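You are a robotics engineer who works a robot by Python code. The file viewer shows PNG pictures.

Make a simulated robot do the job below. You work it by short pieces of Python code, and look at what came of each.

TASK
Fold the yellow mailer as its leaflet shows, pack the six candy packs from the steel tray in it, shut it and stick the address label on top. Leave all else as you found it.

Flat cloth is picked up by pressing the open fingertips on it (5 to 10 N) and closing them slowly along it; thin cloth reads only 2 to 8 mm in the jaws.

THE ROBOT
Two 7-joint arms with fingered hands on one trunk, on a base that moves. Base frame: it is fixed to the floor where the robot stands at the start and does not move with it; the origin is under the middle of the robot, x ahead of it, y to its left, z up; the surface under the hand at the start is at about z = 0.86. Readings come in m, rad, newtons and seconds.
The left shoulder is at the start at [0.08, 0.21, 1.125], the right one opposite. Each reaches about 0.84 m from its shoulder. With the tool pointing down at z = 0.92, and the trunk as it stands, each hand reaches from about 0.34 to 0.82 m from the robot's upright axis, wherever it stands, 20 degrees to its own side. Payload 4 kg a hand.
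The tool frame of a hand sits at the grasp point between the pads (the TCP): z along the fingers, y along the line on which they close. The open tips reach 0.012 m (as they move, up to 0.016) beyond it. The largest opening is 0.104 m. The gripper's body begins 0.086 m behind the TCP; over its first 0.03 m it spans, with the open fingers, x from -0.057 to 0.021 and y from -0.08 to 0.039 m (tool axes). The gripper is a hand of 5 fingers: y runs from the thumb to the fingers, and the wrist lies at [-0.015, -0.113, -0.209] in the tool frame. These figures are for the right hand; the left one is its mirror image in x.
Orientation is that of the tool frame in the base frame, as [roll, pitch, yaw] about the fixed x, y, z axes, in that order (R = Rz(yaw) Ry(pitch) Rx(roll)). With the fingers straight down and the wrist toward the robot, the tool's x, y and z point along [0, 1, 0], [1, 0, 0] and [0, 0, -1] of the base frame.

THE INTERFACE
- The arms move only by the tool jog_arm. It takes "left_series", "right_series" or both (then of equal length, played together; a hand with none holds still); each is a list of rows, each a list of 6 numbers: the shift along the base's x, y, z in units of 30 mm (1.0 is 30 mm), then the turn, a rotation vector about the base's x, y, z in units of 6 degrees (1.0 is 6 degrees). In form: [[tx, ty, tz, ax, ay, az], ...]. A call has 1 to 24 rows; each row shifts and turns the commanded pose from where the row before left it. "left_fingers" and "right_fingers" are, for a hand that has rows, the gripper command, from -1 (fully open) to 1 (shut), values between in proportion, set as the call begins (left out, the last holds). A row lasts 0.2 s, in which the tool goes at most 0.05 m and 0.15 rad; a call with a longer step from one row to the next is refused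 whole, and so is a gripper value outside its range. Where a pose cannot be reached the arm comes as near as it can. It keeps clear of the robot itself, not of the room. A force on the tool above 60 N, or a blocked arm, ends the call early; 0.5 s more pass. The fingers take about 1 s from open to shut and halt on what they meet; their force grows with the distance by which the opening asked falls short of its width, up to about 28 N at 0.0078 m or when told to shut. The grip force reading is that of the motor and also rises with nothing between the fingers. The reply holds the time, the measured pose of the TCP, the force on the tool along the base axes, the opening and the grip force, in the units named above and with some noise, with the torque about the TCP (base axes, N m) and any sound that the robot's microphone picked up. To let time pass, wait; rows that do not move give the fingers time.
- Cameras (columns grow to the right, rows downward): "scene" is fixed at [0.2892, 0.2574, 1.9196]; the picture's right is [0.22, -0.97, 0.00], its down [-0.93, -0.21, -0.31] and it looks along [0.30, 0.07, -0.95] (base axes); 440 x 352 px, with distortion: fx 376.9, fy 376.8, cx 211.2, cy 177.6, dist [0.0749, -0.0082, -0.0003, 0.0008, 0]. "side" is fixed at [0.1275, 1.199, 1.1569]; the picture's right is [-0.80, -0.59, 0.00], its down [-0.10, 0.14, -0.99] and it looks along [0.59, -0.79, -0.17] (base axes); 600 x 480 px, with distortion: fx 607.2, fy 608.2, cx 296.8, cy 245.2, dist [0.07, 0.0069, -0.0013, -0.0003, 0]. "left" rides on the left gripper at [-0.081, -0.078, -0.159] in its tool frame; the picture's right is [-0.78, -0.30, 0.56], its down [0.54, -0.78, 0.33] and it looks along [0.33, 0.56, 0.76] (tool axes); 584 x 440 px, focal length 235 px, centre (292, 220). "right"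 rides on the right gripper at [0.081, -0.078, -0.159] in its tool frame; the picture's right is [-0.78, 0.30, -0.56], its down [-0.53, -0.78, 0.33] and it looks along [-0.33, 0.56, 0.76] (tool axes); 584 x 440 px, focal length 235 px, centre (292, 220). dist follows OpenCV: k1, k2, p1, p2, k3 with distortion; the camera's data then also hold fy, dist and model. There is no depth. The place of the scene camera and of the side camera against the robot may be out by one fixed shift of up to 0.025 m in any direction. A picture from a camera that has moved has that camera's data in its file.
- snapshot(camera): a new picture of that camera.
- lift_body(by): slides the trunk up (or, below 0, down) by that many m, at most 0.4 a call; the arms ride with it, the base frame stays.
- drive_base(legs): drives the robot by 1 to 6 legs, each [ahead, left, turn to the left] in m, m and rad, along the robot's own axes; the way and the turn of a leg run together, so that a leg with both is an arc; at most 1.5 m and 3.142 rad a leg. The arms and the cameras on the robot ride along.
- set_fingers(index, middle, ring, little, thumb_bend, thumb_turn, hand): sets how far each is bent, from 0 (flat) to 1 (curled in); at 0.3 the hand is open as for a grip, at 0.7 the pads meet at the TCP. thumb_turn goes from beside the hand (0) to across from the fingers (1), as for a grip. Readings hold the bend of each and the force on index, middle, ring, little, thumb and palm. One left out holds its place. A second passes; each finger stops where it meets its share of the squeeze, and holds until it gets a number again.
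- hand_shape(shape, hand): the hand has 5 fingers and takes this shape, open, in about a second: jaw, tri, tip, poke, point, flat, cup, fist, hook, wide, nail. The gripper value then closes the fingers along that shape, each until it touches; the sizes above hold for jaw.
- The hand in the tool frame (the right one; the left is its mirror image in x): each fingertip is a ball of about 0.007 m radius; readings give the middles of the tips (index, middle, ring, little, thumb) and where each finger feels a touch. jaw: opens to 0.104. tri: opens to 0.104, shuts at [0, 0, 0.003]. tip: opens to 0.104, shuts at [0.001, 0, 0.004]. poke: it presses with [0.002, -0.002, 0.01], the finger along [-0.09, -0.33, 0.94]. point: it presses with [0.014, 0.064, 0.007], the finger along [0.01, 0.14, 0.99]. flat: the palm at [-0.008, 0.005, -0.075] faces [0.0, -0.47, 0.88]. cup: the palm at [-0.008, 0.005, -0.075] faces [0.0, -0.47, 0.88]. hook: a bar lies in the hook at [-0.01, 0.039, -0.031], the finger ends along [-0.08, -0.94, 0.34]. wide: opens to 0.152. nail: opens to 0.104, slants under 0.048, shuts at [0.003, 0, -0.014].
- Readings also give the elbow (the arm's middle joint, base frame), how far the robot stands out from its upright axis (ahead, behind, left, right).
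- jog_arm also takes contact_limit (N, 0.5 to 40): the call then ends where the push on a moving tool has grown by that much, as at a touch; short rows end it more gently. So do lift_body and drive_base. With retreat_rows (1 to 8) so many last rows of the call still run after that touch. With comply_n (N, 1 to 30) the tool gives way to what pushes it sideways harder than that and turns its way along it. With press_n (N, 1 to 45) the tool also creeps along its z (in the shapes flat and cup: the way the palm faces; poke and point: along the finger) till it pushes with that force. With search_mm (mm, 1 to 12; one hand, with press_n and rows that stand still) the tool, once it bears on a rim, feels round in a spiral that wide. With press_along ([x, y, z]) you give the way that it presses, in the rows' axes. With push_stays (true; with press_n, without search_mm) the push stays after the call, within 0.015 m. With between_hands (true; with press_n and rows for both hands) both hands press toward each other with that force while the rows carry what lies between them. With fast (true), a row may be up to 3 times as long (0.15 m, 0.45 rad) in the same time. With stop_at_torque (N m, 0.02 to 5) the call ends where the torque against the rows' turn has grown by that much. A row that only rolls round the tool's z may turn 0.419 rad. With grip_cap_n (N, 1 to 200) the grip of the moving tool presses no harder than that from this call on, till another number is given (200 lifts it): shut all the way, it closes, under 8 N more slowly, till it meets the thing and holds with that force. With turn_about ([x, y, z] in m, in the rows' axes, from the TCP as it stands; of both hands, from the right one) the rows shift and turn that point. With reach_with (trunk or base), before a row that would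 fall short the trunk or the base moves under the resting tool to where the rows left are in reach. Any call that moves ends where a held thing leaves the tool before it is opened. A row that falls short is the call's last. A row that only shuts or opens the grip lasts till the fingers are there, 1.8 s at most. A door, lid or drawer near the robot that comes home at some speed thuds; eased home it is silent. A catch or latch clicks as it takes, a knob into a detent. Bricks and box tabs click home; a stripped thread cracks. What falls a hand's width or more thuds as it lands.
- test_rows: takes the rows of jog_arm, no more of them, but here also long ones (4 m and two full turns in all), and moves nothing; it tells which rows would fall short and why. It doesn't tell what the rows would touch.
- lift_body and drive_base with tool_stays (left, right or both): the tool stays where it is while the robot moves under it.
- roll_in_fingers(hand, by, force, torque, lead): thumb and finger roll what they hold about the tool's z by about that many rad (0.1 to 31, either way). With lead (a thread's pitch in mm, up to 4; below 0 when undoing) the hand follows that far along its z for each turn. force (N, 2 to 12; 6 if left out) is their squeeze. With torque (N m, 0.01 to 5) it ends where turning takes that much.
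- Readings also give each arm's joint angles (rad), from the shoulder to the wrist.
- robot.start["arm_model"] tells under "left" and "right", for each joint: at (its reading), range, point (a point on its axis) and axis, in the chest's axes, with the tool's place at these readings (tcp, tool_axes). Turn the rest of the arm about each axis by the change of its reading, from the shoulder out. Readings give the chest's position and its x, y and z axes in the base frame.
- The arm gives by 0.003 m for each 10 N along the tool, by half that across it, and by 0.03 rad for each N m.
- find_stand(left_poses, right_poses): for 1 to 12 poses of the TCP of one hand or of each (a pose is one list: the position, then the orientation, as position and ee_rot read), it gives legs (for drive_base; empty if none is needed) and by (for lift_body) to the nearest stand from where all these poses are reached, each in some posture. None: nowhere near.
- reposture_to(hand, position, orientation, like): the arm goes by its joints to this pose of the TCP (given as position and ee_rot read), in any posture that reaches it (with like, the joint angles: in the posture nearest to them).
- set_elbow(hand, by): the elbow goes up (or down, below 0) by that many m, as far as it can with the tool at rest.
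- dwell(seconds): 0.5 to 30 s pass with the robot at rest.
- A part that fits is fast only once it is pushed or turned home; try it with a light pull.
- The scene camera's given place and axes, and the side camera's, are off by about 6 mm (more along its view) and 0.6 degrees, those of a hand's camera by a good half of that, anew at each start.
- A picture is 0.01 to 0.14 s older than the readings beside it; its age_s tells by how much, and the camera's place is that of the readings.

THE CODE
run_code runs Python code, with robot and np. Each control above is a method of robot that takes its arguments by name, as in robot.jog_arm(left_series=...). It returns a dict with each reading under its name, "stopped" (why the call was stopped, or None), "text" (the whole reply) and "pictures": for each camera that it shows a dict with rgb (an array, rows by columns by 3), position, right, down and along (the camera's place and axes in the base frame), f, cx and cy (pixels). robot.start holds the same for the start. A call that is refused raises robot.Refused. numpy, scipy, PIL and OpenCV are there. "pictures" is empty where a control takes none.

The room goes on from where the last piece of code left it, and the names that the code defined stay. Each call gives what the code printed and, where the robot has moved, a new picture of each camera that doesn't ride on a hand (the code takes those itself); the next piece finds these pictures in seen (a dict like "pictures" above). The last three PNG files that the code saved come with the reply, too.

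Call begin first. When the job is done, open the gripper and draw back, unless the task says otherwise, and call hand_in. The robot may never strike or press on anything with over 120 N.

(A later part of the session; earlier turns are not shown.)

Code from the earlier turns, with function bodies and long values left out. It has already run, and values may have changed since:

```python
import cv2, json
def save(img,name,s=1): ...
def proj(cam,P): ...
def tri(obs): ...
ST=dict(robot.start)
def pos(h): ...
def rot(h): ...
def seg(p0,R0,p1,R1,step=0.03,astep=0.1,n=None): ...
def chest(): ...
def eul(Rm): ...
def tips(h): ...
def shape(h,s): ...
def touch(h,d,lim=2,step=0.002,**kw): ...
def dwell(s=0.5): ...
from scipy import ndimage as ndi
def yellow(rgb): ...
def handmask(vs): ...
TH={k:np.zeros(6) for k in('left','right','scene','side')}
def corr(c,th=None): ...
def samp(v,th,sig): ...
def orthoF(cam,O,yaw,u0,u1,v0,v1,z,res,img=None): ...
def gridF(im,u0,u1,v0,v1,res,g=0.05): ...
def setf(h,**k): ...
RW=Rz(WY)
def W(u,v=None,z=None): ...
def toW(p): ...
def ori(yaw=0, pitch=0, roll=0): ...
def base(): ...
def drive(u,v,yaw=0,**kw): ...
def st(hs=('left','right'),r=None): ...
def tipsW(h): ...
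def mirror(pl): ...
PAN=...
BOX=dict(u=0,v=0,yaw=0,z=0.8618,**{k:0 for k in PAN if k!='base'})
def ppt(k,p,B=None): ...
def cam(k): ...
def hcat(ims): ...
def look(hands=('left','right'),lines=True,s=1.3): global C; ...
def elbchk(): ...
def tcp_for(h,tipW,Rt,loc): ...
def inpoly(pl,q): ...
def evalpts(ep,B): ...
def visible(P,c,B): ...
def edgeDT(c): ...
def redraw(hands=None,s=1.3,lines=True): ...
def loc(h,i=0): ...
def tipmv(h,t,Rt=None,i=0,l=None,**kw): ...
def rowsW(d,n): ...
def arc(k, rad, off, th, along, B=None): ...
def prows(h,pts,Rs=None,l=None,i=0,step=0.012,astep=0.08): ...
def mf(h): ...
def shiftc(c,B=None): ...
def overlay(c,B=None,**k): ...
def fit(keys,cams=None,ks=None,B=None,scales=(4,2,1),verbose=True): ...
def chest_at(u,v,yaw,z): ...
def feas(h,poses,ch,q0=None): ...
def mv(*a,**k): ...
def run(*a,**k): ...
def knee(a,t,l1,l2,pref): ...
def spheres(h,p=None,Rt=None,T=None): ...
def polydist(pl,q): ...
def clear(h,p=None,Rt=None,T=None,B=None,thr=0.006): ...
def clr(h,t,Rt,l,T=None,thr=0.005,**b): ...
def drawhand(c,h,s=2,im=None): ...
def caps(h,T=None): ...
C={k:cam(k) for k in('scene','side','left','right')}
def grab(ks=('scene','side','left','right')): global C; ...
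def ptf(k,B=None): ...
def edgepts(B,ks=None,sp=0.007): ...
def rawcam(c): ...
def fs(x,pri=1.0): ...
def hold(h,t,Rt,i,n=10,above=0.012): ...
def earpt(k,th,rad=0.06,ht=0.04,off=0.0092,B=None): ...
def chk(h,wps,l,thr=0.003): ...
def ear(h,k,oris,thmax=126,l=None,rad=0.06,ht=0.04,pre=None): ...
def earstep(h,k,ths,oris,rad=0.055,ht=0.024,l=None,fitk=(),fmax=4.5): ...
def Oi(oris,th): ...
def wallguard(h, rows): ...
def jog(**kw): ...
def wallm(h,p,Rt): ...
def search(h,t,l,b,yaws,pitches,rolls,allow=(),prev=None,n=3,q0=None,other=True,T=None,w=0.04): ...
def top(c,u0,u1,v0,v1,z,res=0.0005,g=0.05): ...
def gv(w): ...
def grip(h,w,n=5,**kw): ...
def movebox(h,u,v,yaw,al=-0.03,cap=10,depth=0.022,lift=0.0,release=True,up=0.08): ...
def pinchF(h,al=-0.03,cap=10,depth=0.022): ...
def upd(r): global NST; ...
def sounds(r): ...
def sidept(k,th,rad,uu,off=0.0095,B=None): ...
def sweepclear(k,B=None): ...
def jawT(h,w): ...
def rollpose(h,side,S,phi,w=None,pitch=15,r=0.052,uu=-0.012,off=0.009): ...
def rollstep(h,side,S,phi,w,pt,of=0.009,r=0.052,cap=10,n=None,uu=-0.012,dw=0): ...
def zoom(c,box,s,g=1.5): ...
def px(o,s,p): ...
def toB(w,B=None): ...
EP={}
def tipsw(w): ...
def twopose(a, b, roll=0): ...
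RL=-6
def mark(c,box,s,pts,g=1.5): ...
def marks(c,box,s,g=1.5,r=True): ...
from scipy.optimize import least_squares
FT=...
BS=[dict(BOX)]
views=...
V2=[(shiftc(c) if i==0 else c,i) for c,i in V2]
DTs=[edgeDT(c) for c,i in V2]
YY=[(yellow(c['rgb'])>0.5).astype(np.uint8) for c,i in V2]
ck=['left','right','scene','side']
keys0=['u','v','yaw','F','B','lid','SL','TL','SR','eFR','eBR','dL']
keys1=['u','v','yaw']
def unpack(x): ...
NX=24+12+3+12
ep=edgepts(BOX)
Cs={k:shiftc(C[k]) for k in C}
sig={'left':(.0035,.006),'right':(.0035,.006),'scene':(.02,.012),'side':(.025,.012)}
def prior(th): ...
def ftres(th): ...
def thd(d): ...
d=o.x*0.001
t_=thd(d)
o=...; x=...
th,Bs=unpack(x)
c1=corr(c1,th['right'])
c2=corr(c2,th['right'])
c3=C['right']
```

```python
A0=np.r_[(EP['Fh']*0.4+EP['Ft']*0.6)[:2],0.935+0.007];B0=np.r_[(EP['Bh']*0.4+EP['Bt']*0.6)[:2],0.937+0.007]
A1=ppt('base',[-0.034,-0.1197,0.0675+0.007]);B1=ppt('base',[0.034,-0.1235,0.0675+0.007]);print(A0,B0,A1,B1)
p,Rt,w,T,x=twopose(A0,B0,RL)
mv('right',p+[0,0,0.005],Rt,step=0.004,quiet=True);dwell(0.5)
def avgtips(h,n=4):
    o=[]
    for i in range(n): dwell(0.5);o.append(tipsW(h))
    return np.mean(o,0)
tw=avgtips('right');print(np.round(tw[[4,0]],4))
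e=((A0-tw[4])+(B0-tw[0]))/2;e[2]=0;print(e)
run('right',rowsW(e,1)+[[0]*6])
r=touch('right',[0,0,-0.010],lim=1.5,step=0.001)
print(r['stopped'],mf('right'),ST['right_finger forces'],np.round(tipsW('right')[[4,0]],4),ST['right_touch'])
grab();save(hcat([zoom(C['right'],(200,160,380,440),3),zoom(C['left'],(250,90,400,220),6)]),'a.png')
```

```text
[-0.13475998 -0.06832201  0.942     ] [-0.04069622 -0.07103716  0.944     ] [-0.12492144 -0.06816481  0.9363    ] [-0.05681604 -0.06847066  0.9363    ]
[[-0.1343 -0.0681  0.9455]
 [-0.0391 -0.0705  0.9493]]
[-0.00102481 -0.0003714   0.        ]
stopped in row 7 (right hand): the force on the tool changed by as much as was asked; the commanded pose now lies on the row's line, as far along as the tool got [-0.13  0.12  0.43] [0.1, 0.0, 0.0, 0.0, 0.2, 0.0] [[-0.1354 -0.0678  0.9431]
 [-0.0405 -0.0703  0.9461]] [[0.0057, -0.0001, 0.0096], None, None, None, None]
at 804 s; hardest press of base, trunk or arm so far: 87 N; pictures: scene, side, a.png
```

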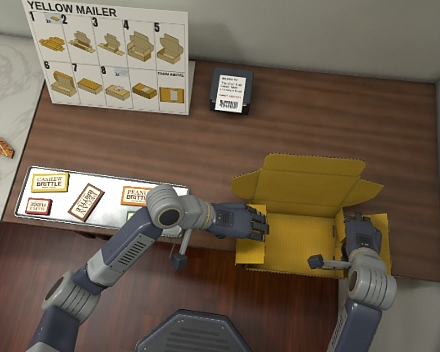

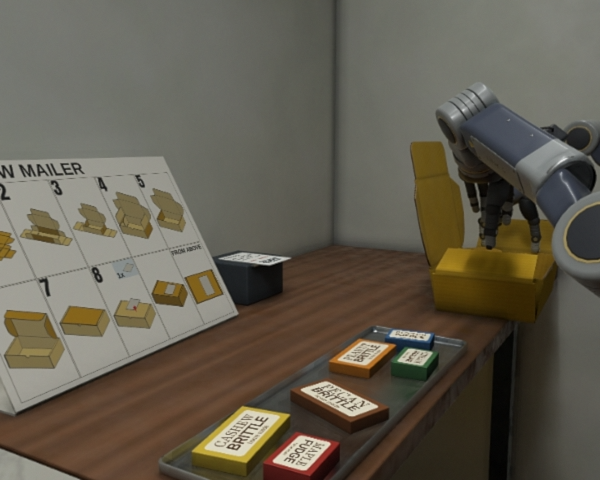

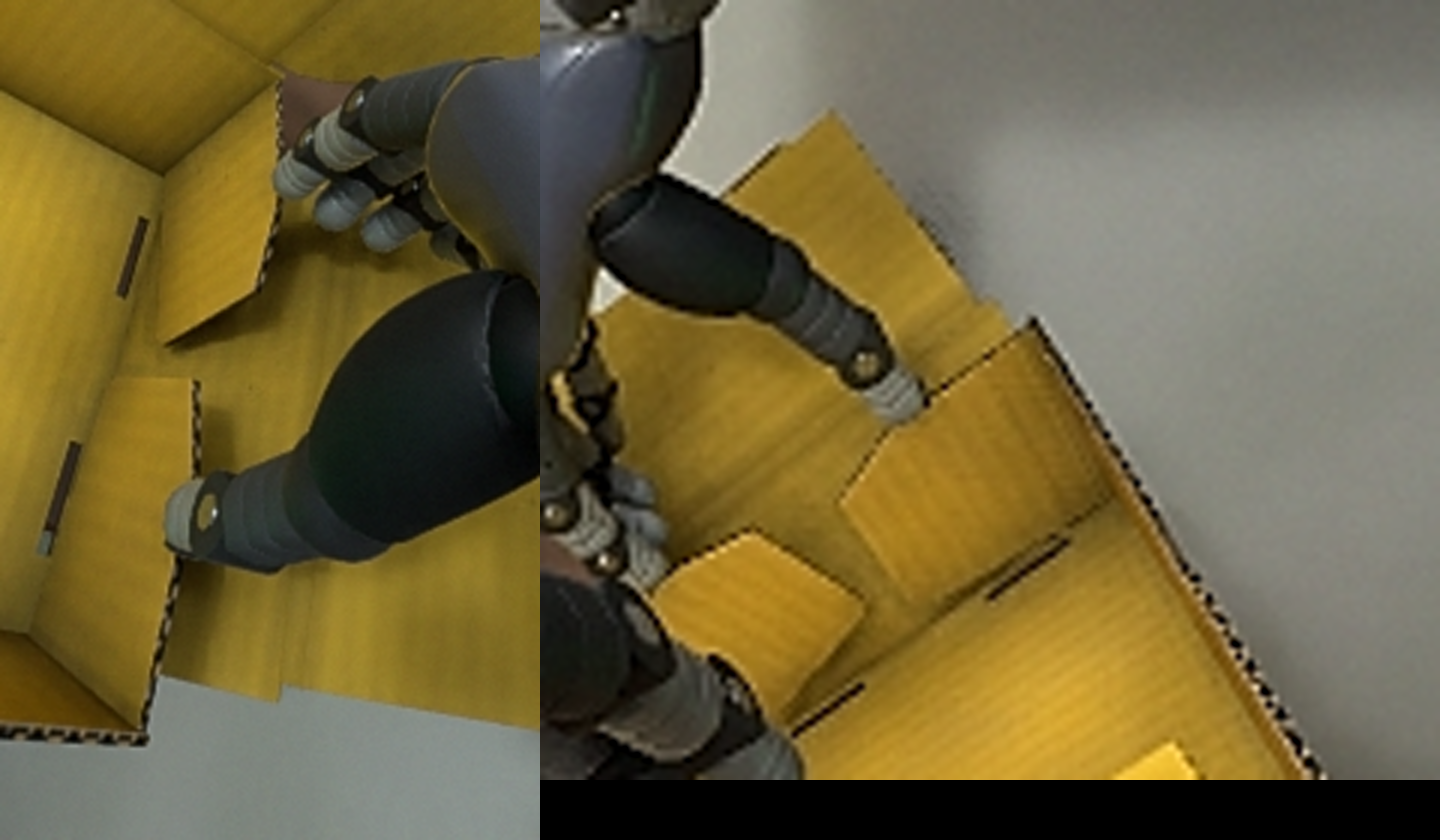

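```python
dA=np.array([0,-0.0017,0]);dB=np.array([0,0.0017,0])
def clampto(s,dz=0,cap=8,n=None,ea=0,eb=0):
    a=A0+(A1-A0)*s+dA+[0,0,dz+ea];b=B0+(B1-B0)*s+dB+[0,0,dz+eb]
    p,Rt,w,T,x=twopose(a,b,RL)
    run('right',seg(pos('right'),rot('right'),p,Rt,0.002,0.02,n=n),right_fingers=gv(w),grip_cap_n=cap)
    F=mf('right');print(s,dz,'w',round(w,4),ST['right_gripper_width'],F,ST['right_finger forces'],np.round(tipsW('right')[[4,0]]-[a,b],4).tolist(),ST['right_touch'][0],ST['right_touch'][4])
clampto(0,0.003);clampto(0,0.0)
clampto(0.33,-0.001,n=2)
grab();fit(['F','B','u','v','yaw','eFR','eBR'])
save(hcat([zoom(C['right'],(200,160,380,440),3),zoom(C['left'],(250,90,400,220),6)]),'a.png')
```

```text
0 0.003 w 0.0799 0.0817 [-0.01  0.02 -0.21] [0.1, 0.0, 0.1, 0.1, 0.1, 0.0] [[-0.0011, -0.0017, -0.0005], [-0.0002, -0.0007, -0.0002]] [0.0057, -0.0001, 0.0096] None
0 0.0 w 0.0799 0.0772 [-0.15 -0.17  0.14] [0.0, 0.0, 0.0, 0.0, 0.1, 0.0] [[0.0021, 0.0, -0.0006], [0.0018, 0.0019, 0.0005]] None [0.0008, -0.0478, 0.0108]
0.33 -0.001 w 0.0708 0.0677 [0.22 0.08 1.77] [1.0, 0.1, 0.0, 0.0, 0.0, 0.1] [[0.0005, 0.0005, 0.001], [-0.0034, -0.0002, 0.0001]] [0.0056, 0.0427, 0.0118] None
{'F': 90.6, 'B': 87.4, 'u': -0.0971, 'v': 0.052, 'yaw': 3.0, 'eFR': 88.8, 'eBR': 85.9} med px 0.51
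at 808 s; hardest press of base, trunk or arm so far: 87 N; pictures: scene, side, a.png
```

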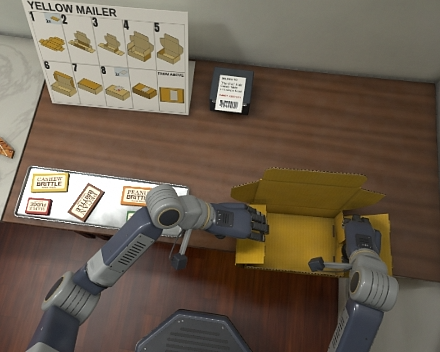

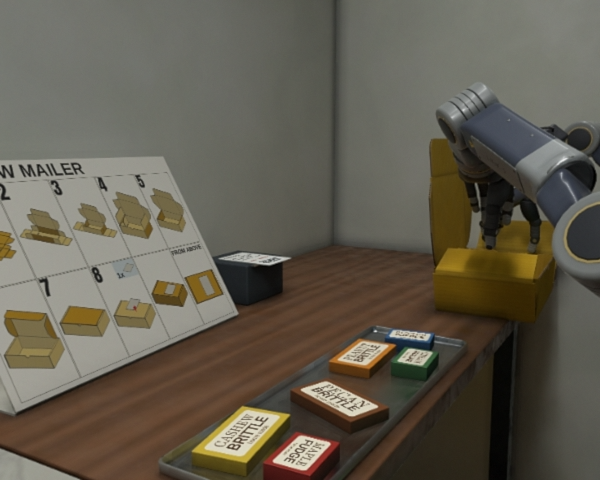

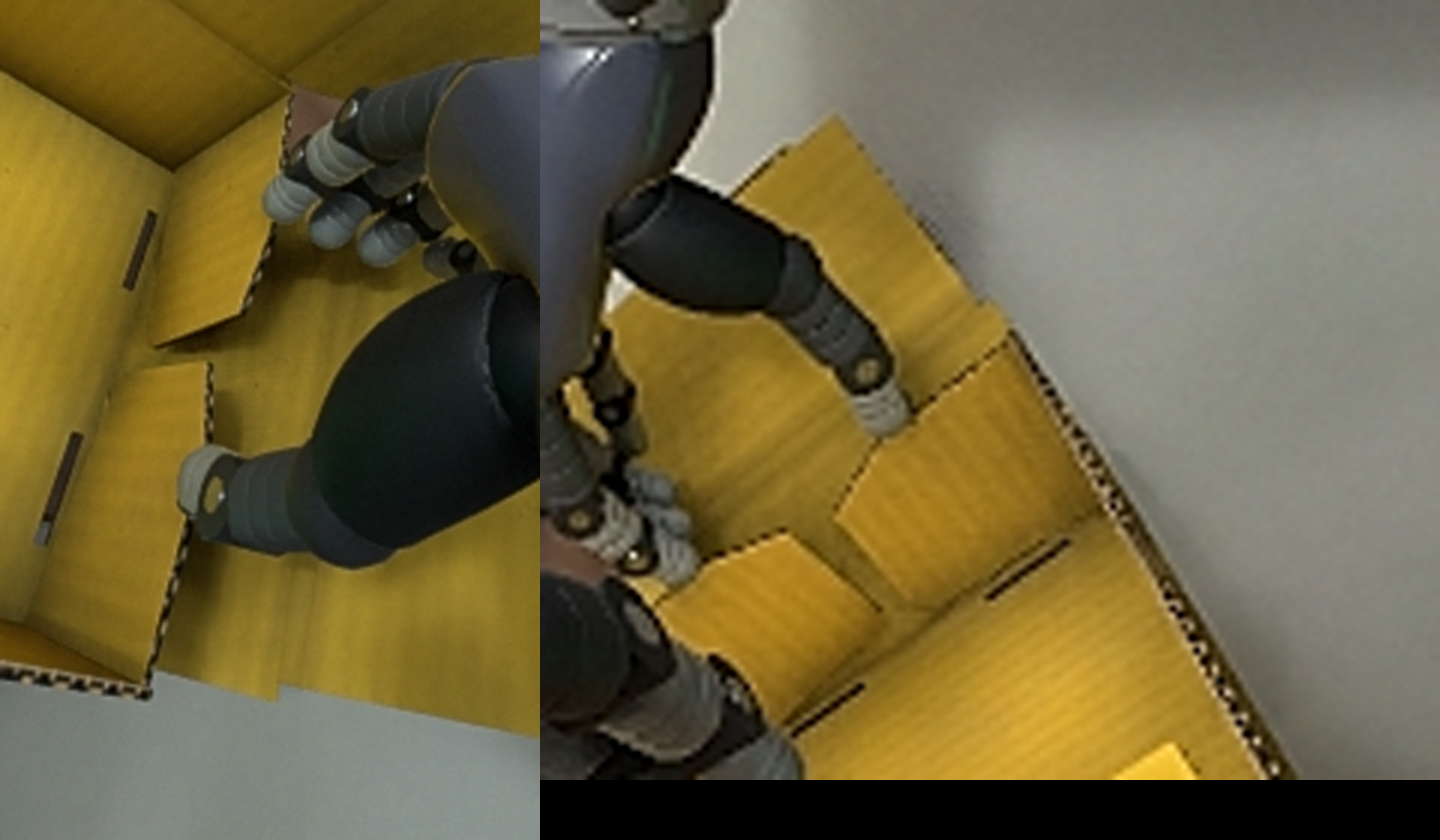

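```python
dA=np.array([0,-0.003,0]);dB=np.array([0,0.0003,0])
clampto(0.55,-0.001,n=2)
grab();fit(['F','B','lid','u','v','yaw','eFR','eBR'])
clampto(0.75,-0.0015,n=2)
grab();fit(['F','B','lid','u','v','yaw','eFR','eBR'])
save(hcat([zoom(C['right'],(200,160,380,440),3),zoom(C['left'],(250,90,400,220),6)]),'c.png');redraw()
```

```text
STOP stopped in row 2 (right hand): the held thing left the tool; the commanded pose is now the measured one
0.55 -0.001 w 0.0649 0.0669 [0.77 0.05 1.75] [0.3, 0.0, 0.0, 0.0, 1.7, 0.1] [[-0.0022, 0.0025, 0.0006], [0.0002, 0.0025, 0.0003]] None [0.0008, -0.0474, 0.0108]
{'F': 91.9, 'B': 91.0, 'lid': -3.2, 'u': -0.0981, 'v': 0.0526, 'yaw': 2.6, 'eFR': 87.5, 'eBR': 86.8} med px 0.54
STOP stopped in row 2 (right hand): the held thing left the tool; the commanded pose is now the measured one
0.75 -0.0015 w 0.0597 0.0625 [0.74 0.48 3.05] [0.0, 0.1, 0.0, 0.0, 3.2, 0.0] [[-0.0009, 0.0002, 0.0032], [0.0017, -0.0013, 0.0039]] None [0.0009, -0.0445, 0.0128]
{'F': 96.8, 'B': 90.6, 'lid': -2.1, 'u': -0.1036, 'v': 0.0509, 'yaw': -0.2, 'eFR': 87.4, 'eBR': 86.9} med px 0.6
at 812 s; hardest press of base, trunk or arm so far: 87 N; pictures: scene, side, c.png, a.png, b.png
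```

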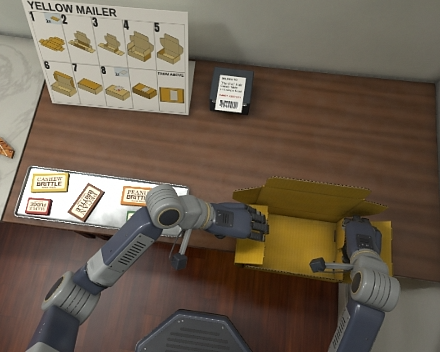

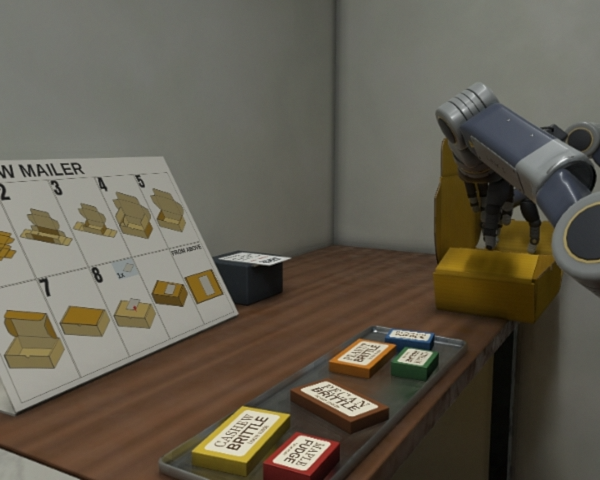

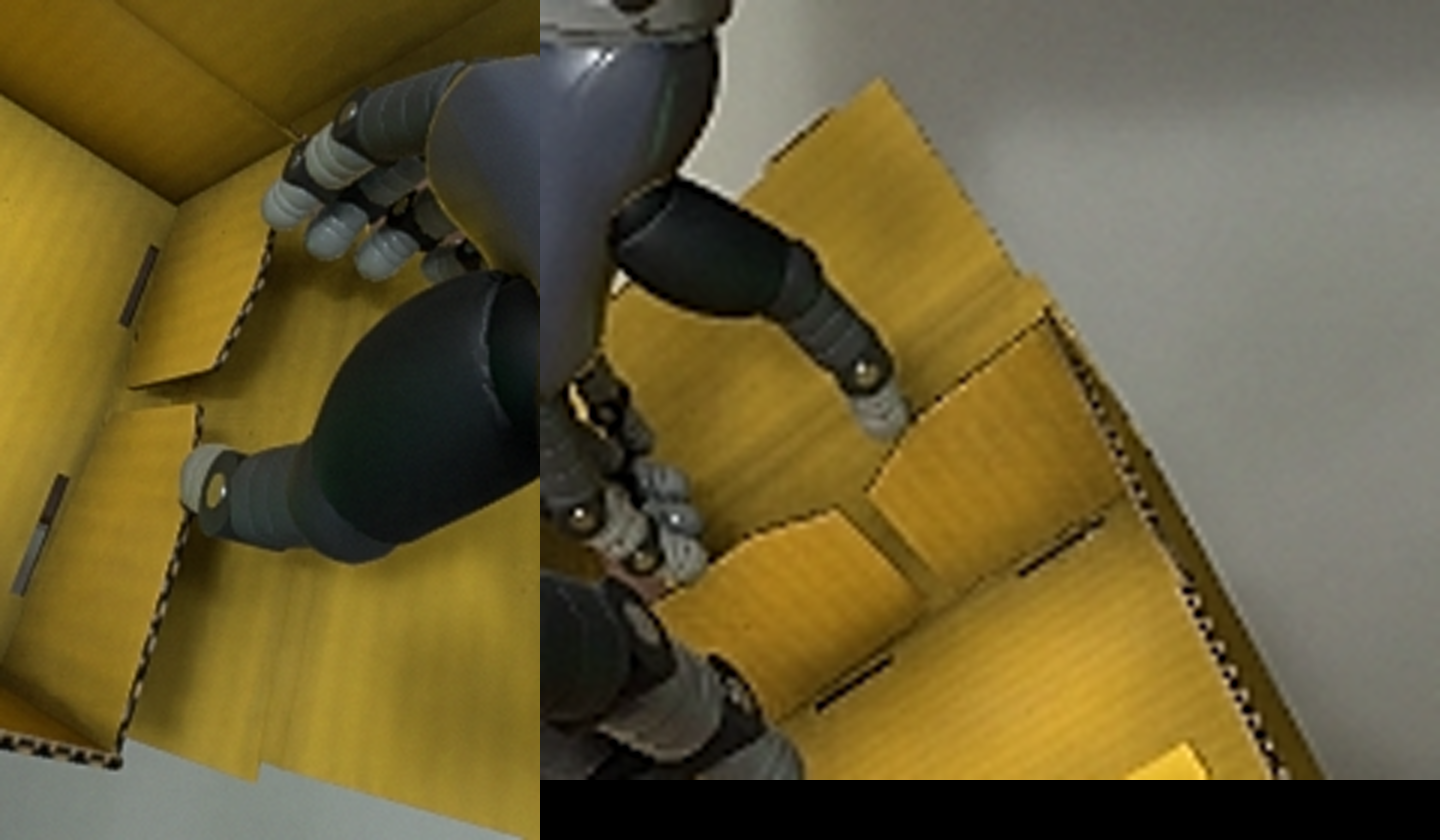

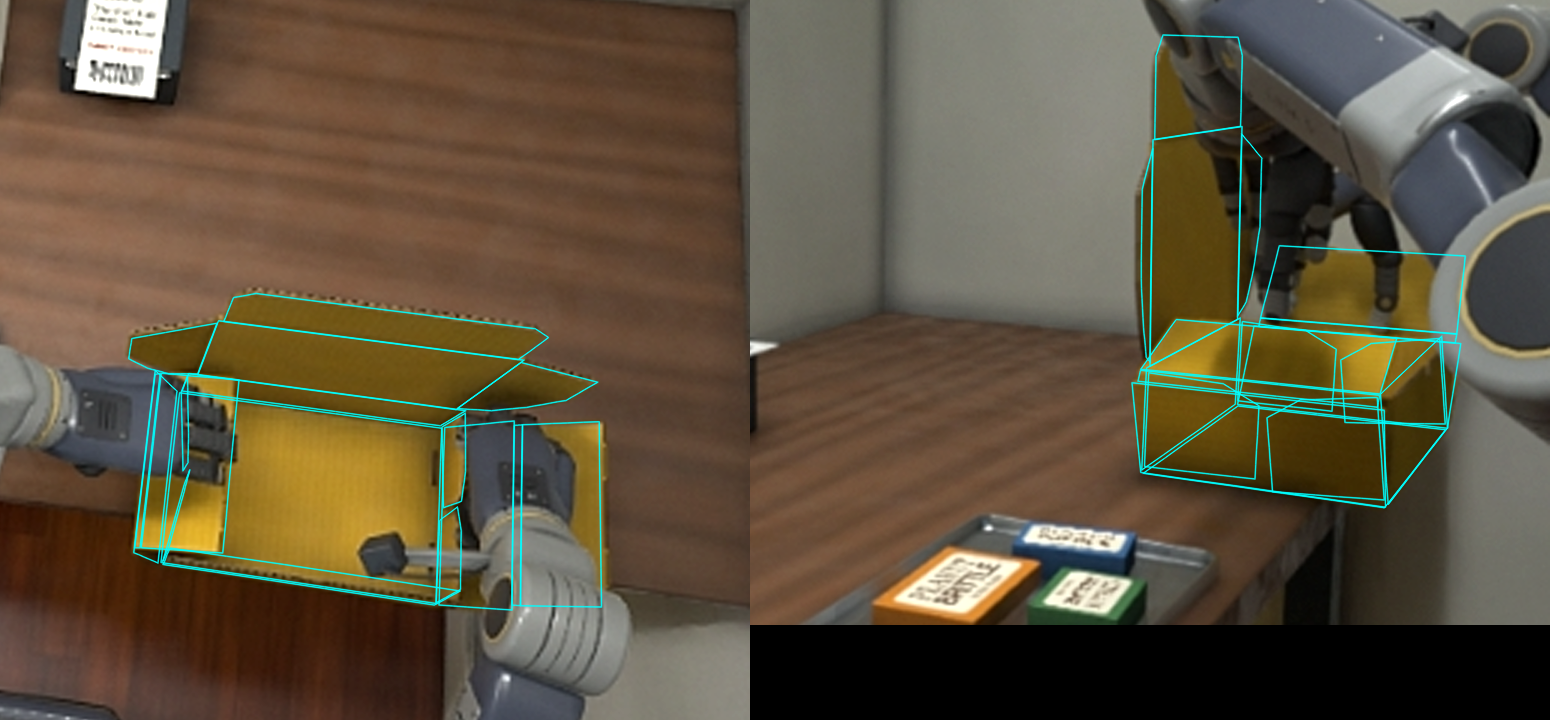

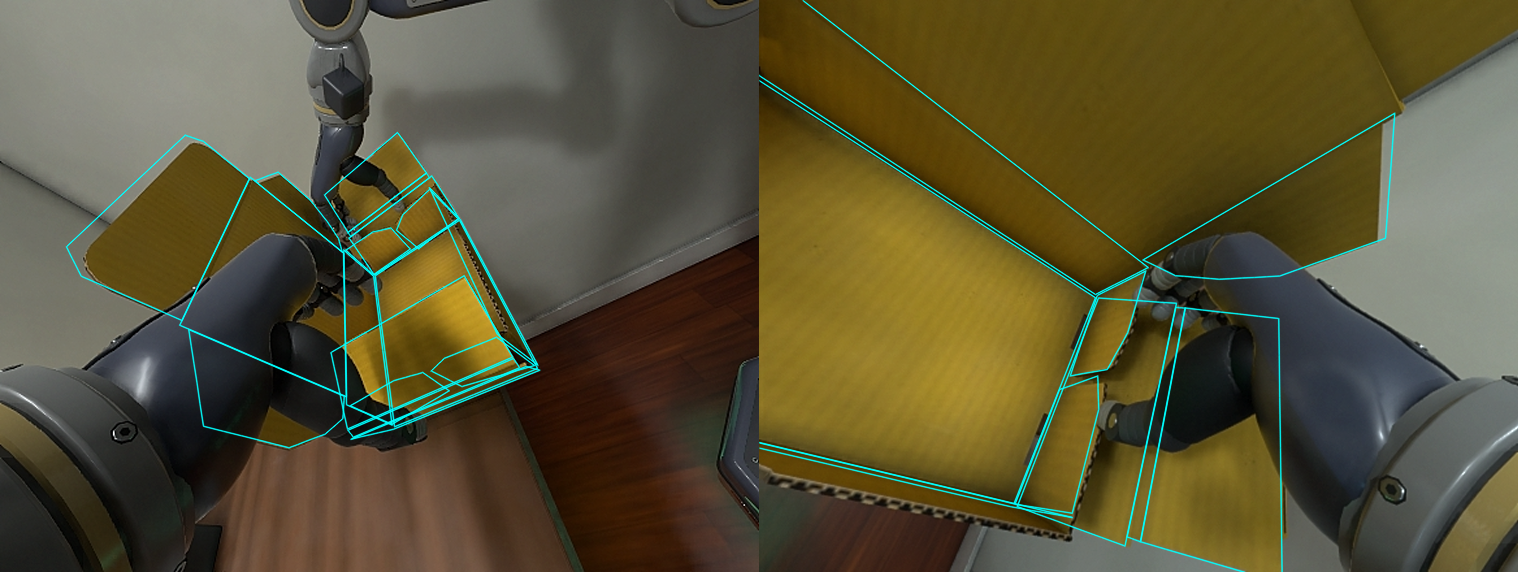

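```python
for k in ('lid','tuck','dL','dR'): print(k,PAN[k])
BOX.update(F=89,B=90,lid=-2.5,u=-0.106,yaw=-1.5)
print(mf('right'),ST['right_finger forces'],ST['right_touch'],mf('left'),ST['left_finger forces'])
grab();fit(['F','B','lid','u','v','yaw','eFR','eBR','SR','SL','tilt'],scales=(5,3,2,1))
redraw();save(zoom(C['side'],(400,130,590,340),5),'c.png')
```

```text
lid ('B', ((0.152, 0), (0, -1)), [(0.152, -0.112), (0.152, 0.112), (0.309, 0.112), (0.309, -0.112)])
tuck ('lid', ((0.309, 0), (0, -1)), [(0.309, -0.108), (0.309, 0.108), (0.365, 0.108), (0.379, 0.094), (0.379, -0.094), (0.365, -0.108)])
dL ('lid', ((0, 0.112), (1, 0)), [(0.155, 0.112), (0.163, 0.138), (0.187, 0.158), (0.222, 0.176), (0.28, 0.176), (0.303, 0.112)])
dR ('lid', ((0, -0.112), (-1, 0)), [(0.155, -0.112), (0.163, -0.138), (0.187, -0.158), (0.222, -0.176), (0.28, -0.176), (0.303, -0.112)])
[0.82 0.15 2.63] [1.8, 0.0, 0.0, 0.0, 0.0, 0.1] [[0.0046, 0.0393, 0.0117], None, None, None, None] [ 0.15 -0.08 -0.66] [0.0, 0.0, 0.1, 0.0, 0.0, 0.1]
{'F': 92.7, 'B': 89.4, 'lid': 1.6, 'u': -0.1056, 'v': 0.0496, 'yaw': -0.2, 'eFR': 90.0, 'eBR': 88.2, 'SR': 53.6, 'SL': 67.5, 'tilt': -2.0} med px 0.61
at 813 s; hardest press of base, trunk or arm so far: 87 N; pictures: scene, side, a.png, b.png, c.png
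```

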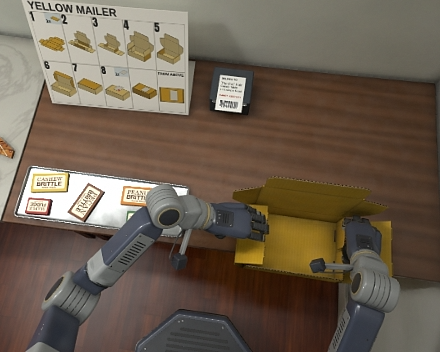

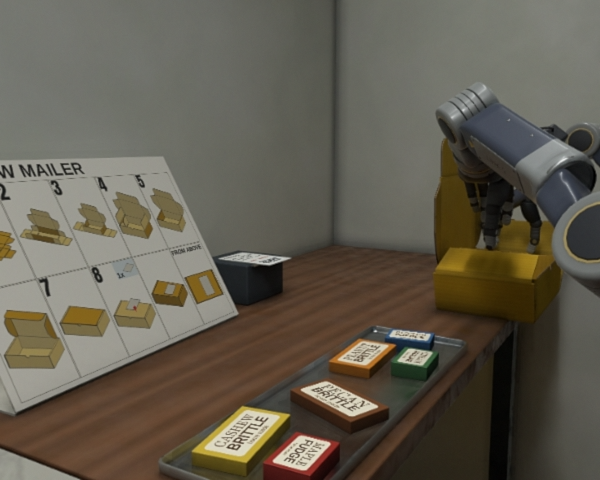

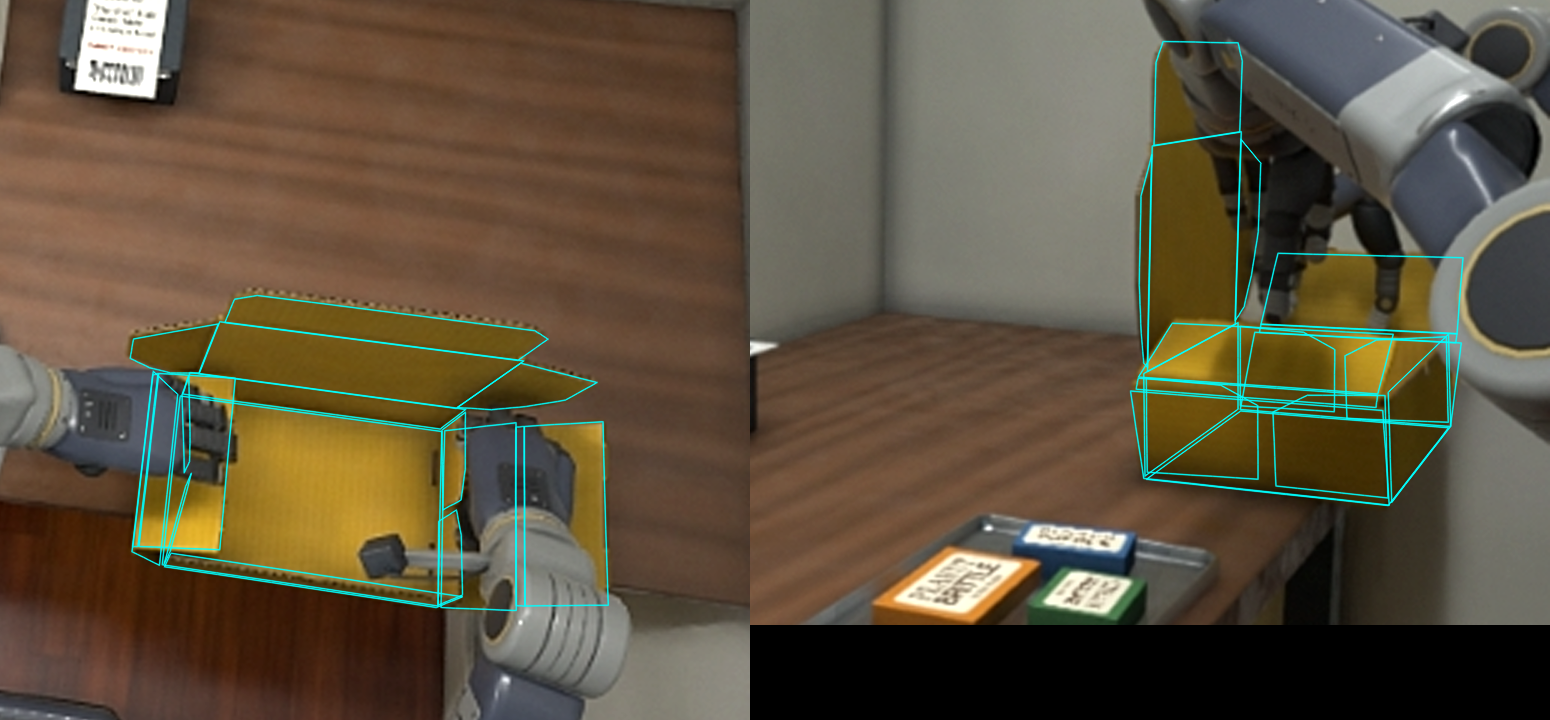

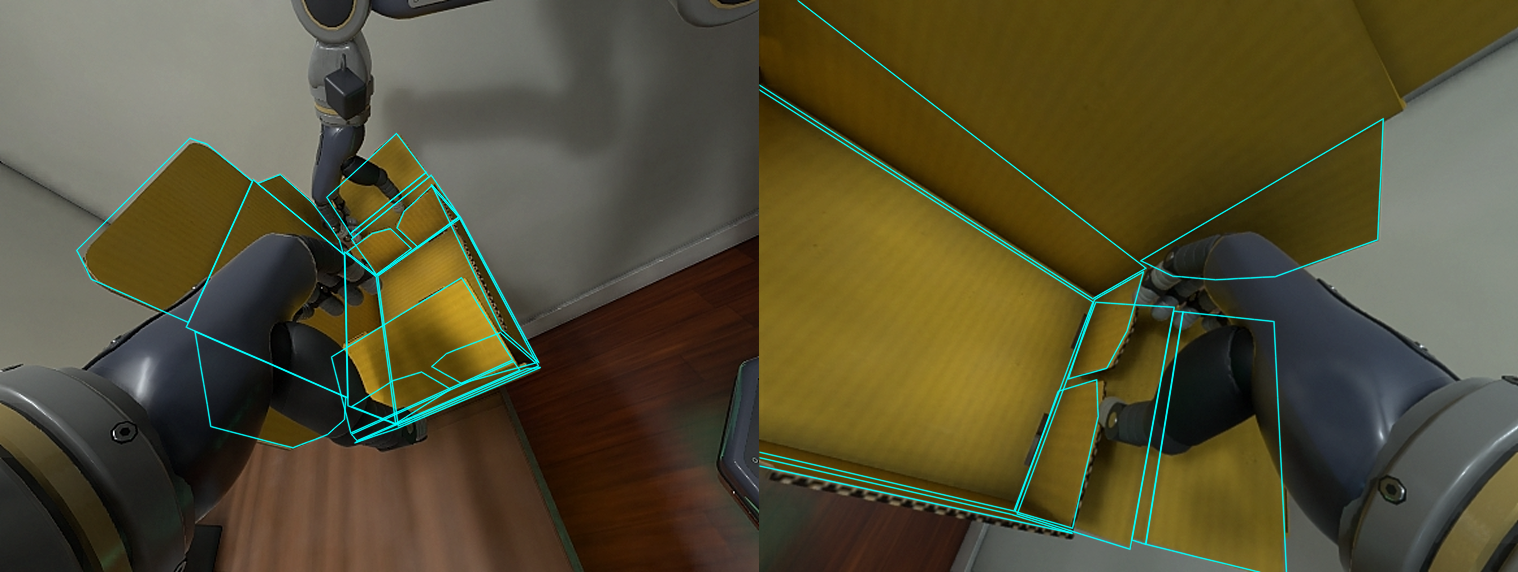

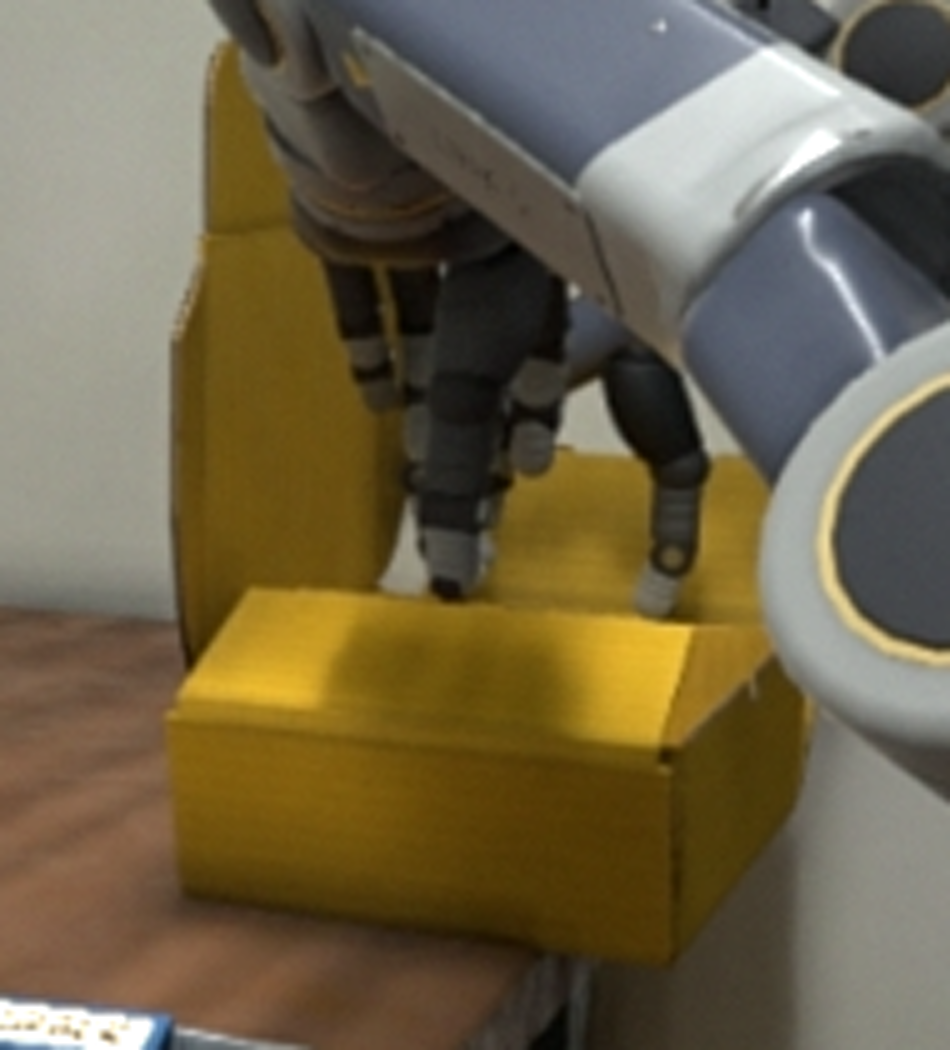

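```python
BOX.update(tilt=0,F=89.5)
PAN['lid']=('B',((0.152,0),(0,-1)),[(0.152,-0.112),(0.152,0.112),(0.305,0.112),(0.305,-0.112)])
PAN['tuck']=('lid',((0.305,0),(0,-1)),[(0.305,-0.108),(0.305,0.108),(0.360,0.108),(0.374,0.094),(0.374,-0.094),(0.360,-0.108)])
fit(['B','lid','u','v','yaw','eFR','eBR','SR','SL','TL'],scales=(3,2,1))
print(BOX['TL'],BOX['IL'])
def rchk(S,phi,w,pt,of=0.009):
    if w is None: w=rollpose('left','L',S,phi,None,pt,off=of)[2]
    p,Rt,w,b,T=rollpose('left','L',S,phi,w,pt,off=of)
    print(S,phi,round(w,3),clear('left',p,Rt,T,b,0.004),feas('left',[(toW(p),Rt,(0,0,0))],chest())[0][:2])
for a in [(69,86,0.066,15,0.02),(69,86,0.066,15),(80,88,0.062,15),(89,92,0.060,15),(89,110,None,15),(89,135,None,12),(89,160,None,7),(90,180,None,3)]: rchk(*a)
```

```text
{'B': 90.9, 'lid': -2.6, 'u': -0.1032, 'v': 0.0505, 'yaw': -0.0, 'eFR': 89.5, 'eBR': 87.3, 'SR': 53.4, 'SL': 68.3, 'TL': 52.7} med px 0.5
52.718156094738525 36.53803623069943
69 86 0.066 [] (np.float64(0.0), [0.2, 0.7, -0.8, 1.4, 1.2, -1.3, -0.9])
69 86 0.066 [(0, 'IL', 'indexD'), (0, 'IL', 'middleD'), (4, 'IL', 'ringD')] (np.float64(0.1), [0.2, 0.7, -0.8, 1.3, 1.2, -1.3, -0.9])
80 88 0.062 [(0, 'IL', 'indexD'), (0, 'IL', 'middleD')] (np.float64(0.0), [0.1, 0.7, -0.8, 1.3, 1.2, -1.2, -0.9])
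89 92 0.06 [(0, 'IL', 'indexD'), (0, 'IL', 'middleD'), (4, 'SL', 'thumbD')] (np.float64(0.0), [0.1, 0.7, -0.8, 1.2, 1.2, -1.2, -0.9])
89 110 0.056 [(-1, 'SL', 'thumbD'), (0, 'IL', 'indexD'), (0, 'IL', 'middleD'), (2, 'SL', 'thumbM'), (2, 'TL', 'thumbM'), (4, 'IL', 'ringD')] (np.float64(0.0), [0.1, 0.7, -0.8, 1.2, 1.2, -1.1, -1.0])
89 135 0.048 [(-1, 'SL', 'thumbD'), (0, 'IL', 'indexD'), (0, 'IL', 'middleD'), (1, 'SL', 'thumbM'), (3, 'IL', 'ringD')] (np.float64(0.0), [0.0, 0.7, -0.8, 1.2, 1.2, -1.1, -1.0])
89 160 0.031 [(-1, 'SL', 'thumbD'), (0, 'IL', 'indexD'), (0, 'IL', 'middleD'), (1, 'SL', 'thumbM'), (2, 'IL', 'ringD'), (2, 'SL', 'thumbP'), (4, 'TL', 'thumbP')] (np.float64(0.0), [0.0, 0.7, -0.9, 1.2, 1.1, -1.1, -0.9])
90 180 0.014 [(-3, 'eFL', 'indexD'), (-3, 'eFL', 'middleD'), (0, 'IL', 'indexD'), (0, 'IL', 'middleD'), (0, 'SL', 'thumbD'), (0, 'eBL', 'middleD'), (0, 'eBL', 'ringD'), (1, 'IL', 'ringD'), (2, 'IL', 'littleD'), (2, 'SL', 'thumbM'), (3, 'eBL', 'littleD'), (4, 'SL', 'thumbP')] (np.float64(0.0), [0.0, 0.7, -0.9, 1.1, 1.1, -1.2, -0.9])
at 813 s; hardest press of base, trunk or arm so far: 87 N; pictures: none, as the robot has not moved
```

```python
def rs(*a,fmax=8,keys=('F','B','u','v','yaw'),h='left',side='L',**k):
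    f=rollstep(h,side,*a,**k);grab();fit(list(keys),scales=(3,2,1))
    if f>fmax: print('force high');return False
    return True
for a,k in [((69,86,0.070,15),dict(of=0.02)),((70,87,0.066,15),{}),((80,89,0.062,15),{}),((88,94,0.060,15),{}),((88.5,104,0.060,15),{}),((88.5,116,None,15),dict(dw=0.002))]:
    if not rs(*a,**k): break
redraw()
```

```text
69 86 w 0.07 0.0692 [-0.18  0.02  0.45] [0.1, 0.0, 0.0, 0.1, 0.0, 0.0] other [-0.9, 0.4, 1.1]
{'F': 90.7, 'B': 90.5, 'u': -0.1035, 'v': 0.0504, 'yaw': 0.0} med px 0.45
70 87 w 0.066 0.0656 [-0.13 -0.12  0.17] [0.0, 0.0, 0.0, 0.0, 0.1, 0.0] other [-0.3, 0.9, 0.4]
{'F': 92.8, 'B': 90.6, 'u': -0.1035, 'v': 0.0504, 'yaw': 0.0} med px 0.55
80 89 w 0.062 0.0616 [-0.26 -0.2   0.22] [0.1, 0.4, 0.0, 0.0, 0.0, 0.0] other [-0.3, 0.0, 1.7]
{'F': 92.1, 'B': 90.7, 'u': -0.1037, 'v': 0.0503, 'yaw': 0.0} med px 0.64
88 94 w 0.06 0.0593 [-0.03  0.34  0.24] [0.0, 0.2, 0.1, 0.0, 0.2, 0.1] other [-0.5, -0.3, 2.4]
{'F': 92.5, 'B': 90.8, 'u': -0.1031, 'v': 0.0508, 'yaw': 0.0} med px 0.62
88.5 104 w 0.06 0.0596 [ 0.19 -0.24  0.4 ] [0.0, 0.7, 0.0, 0.0, 0.0, 0.1] other [0.2, -0.3, 2.0]
{'F': 92.7, 'B': 90.8, 'u': -0.1034, 'v': 0.0507, 'yaw': 0.0} med px 0.77
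88.5 116 w 0.056 0.0562 [0.02 0.03 0.3 ] [0.1, 0.7, 0.0, 0.1, 0.0, 0.0] other [-1.6, -0.3, 2.7]
{'F': 92.9, 'B': 90.6, 'u': -0.1038, 'v': 0.0493, 'yaw': 0.0} med px 0.7
at 825 s; hardest press of base, trunk or arm so far: 87 N; pictures: scene, side, a.png, b.png
```

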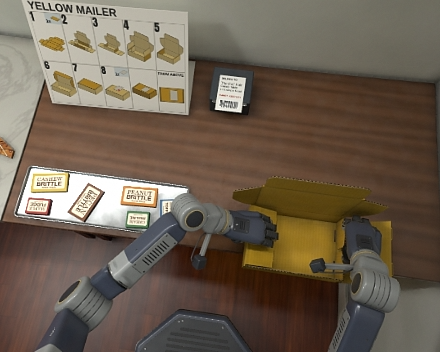

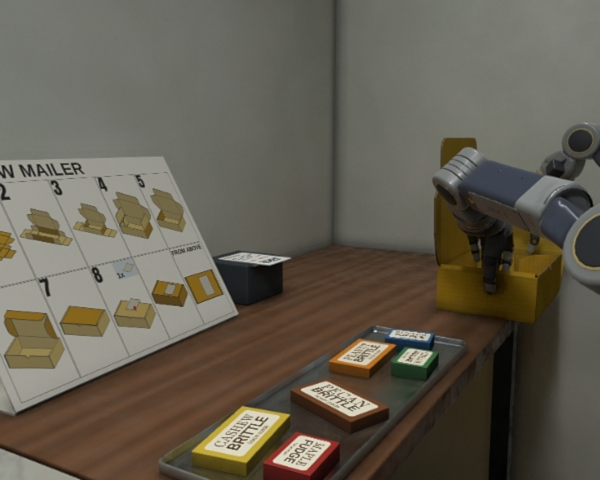

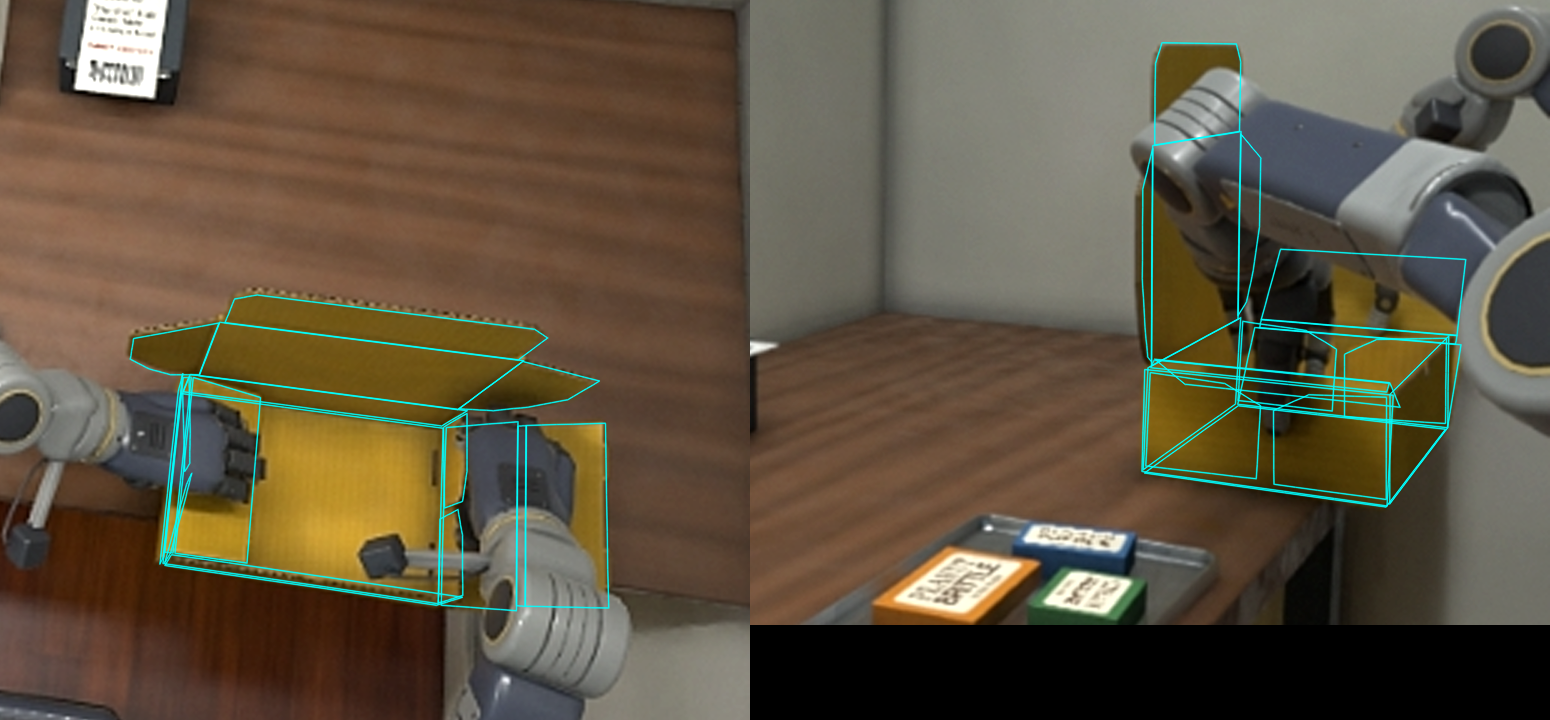

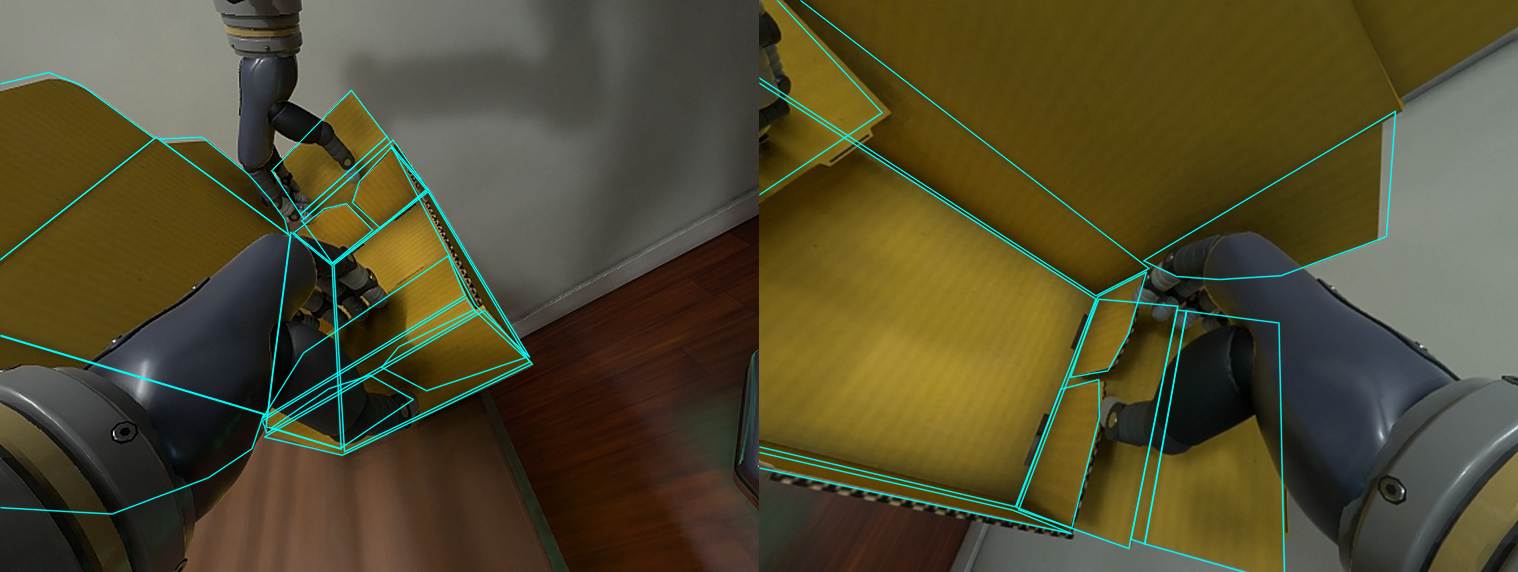

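```python
for a,k in [((89,128,None,14),dict(dw=0.001)),((89,140,None,12),dict(dw=0.001)),((89,152,None,9),dict(dw=0.001)),((89.5,163,None,6),dict(dw=0.0))]:
    if not rs(*a,fmax=6,**k): break
redraw()
```

```text
89 128 w 0.052 0.0533 [ 0.15 -0.4   1.47] [0.3, 1.1, 0.0, 0.0, 0.0, 0.1] other [0.1, -0.5, 1.5]
{'F': 92.6, 'B': 90.7, 'u': -0.1034, 'v': 0.0496, 'yaw': 0.0} med px 0.67
89 140 w 0.046 0.0464 [-0.56 -0.4   1.05] [0.6, 0.6, 0.0, 0.0, 0.1, 0.1] other [-0.3, 0.9, 0.4]
{'F': 91.3, 'B': 90.7, 'u': -0.1038, 'v': 0.0499, 'yaw': 0.0} med px 0.62
89 152 w 0.038 0.0327 [0.35 0.9  1.18] [0.7, 0.6, 0.0, 0.0, 1.1, 0.0] other [-0.3, -0.3, 1.2]
{'F': 92.1, 'B': 90.7, 'u': -0.1041, 'v': 0.0491, 'yaw': 0.3} med px 0.68
89.5 163 w 0.029 0.026 [ 0.04 -0.37  1.24] [0.8, 0.8, 0.0, 0.0, 0.1, 0.0] other [0.1, 0.2, 0.6]
{'F': 92.7, 'B': 90.8, 'u': -0.1035, 'v': 0.0468, 'yaw': 0.6} med px 0.66
at 831 s; hardest press of base, trunk or arm so far: 87 N; pictures: scene, side, a.png, b.png
```

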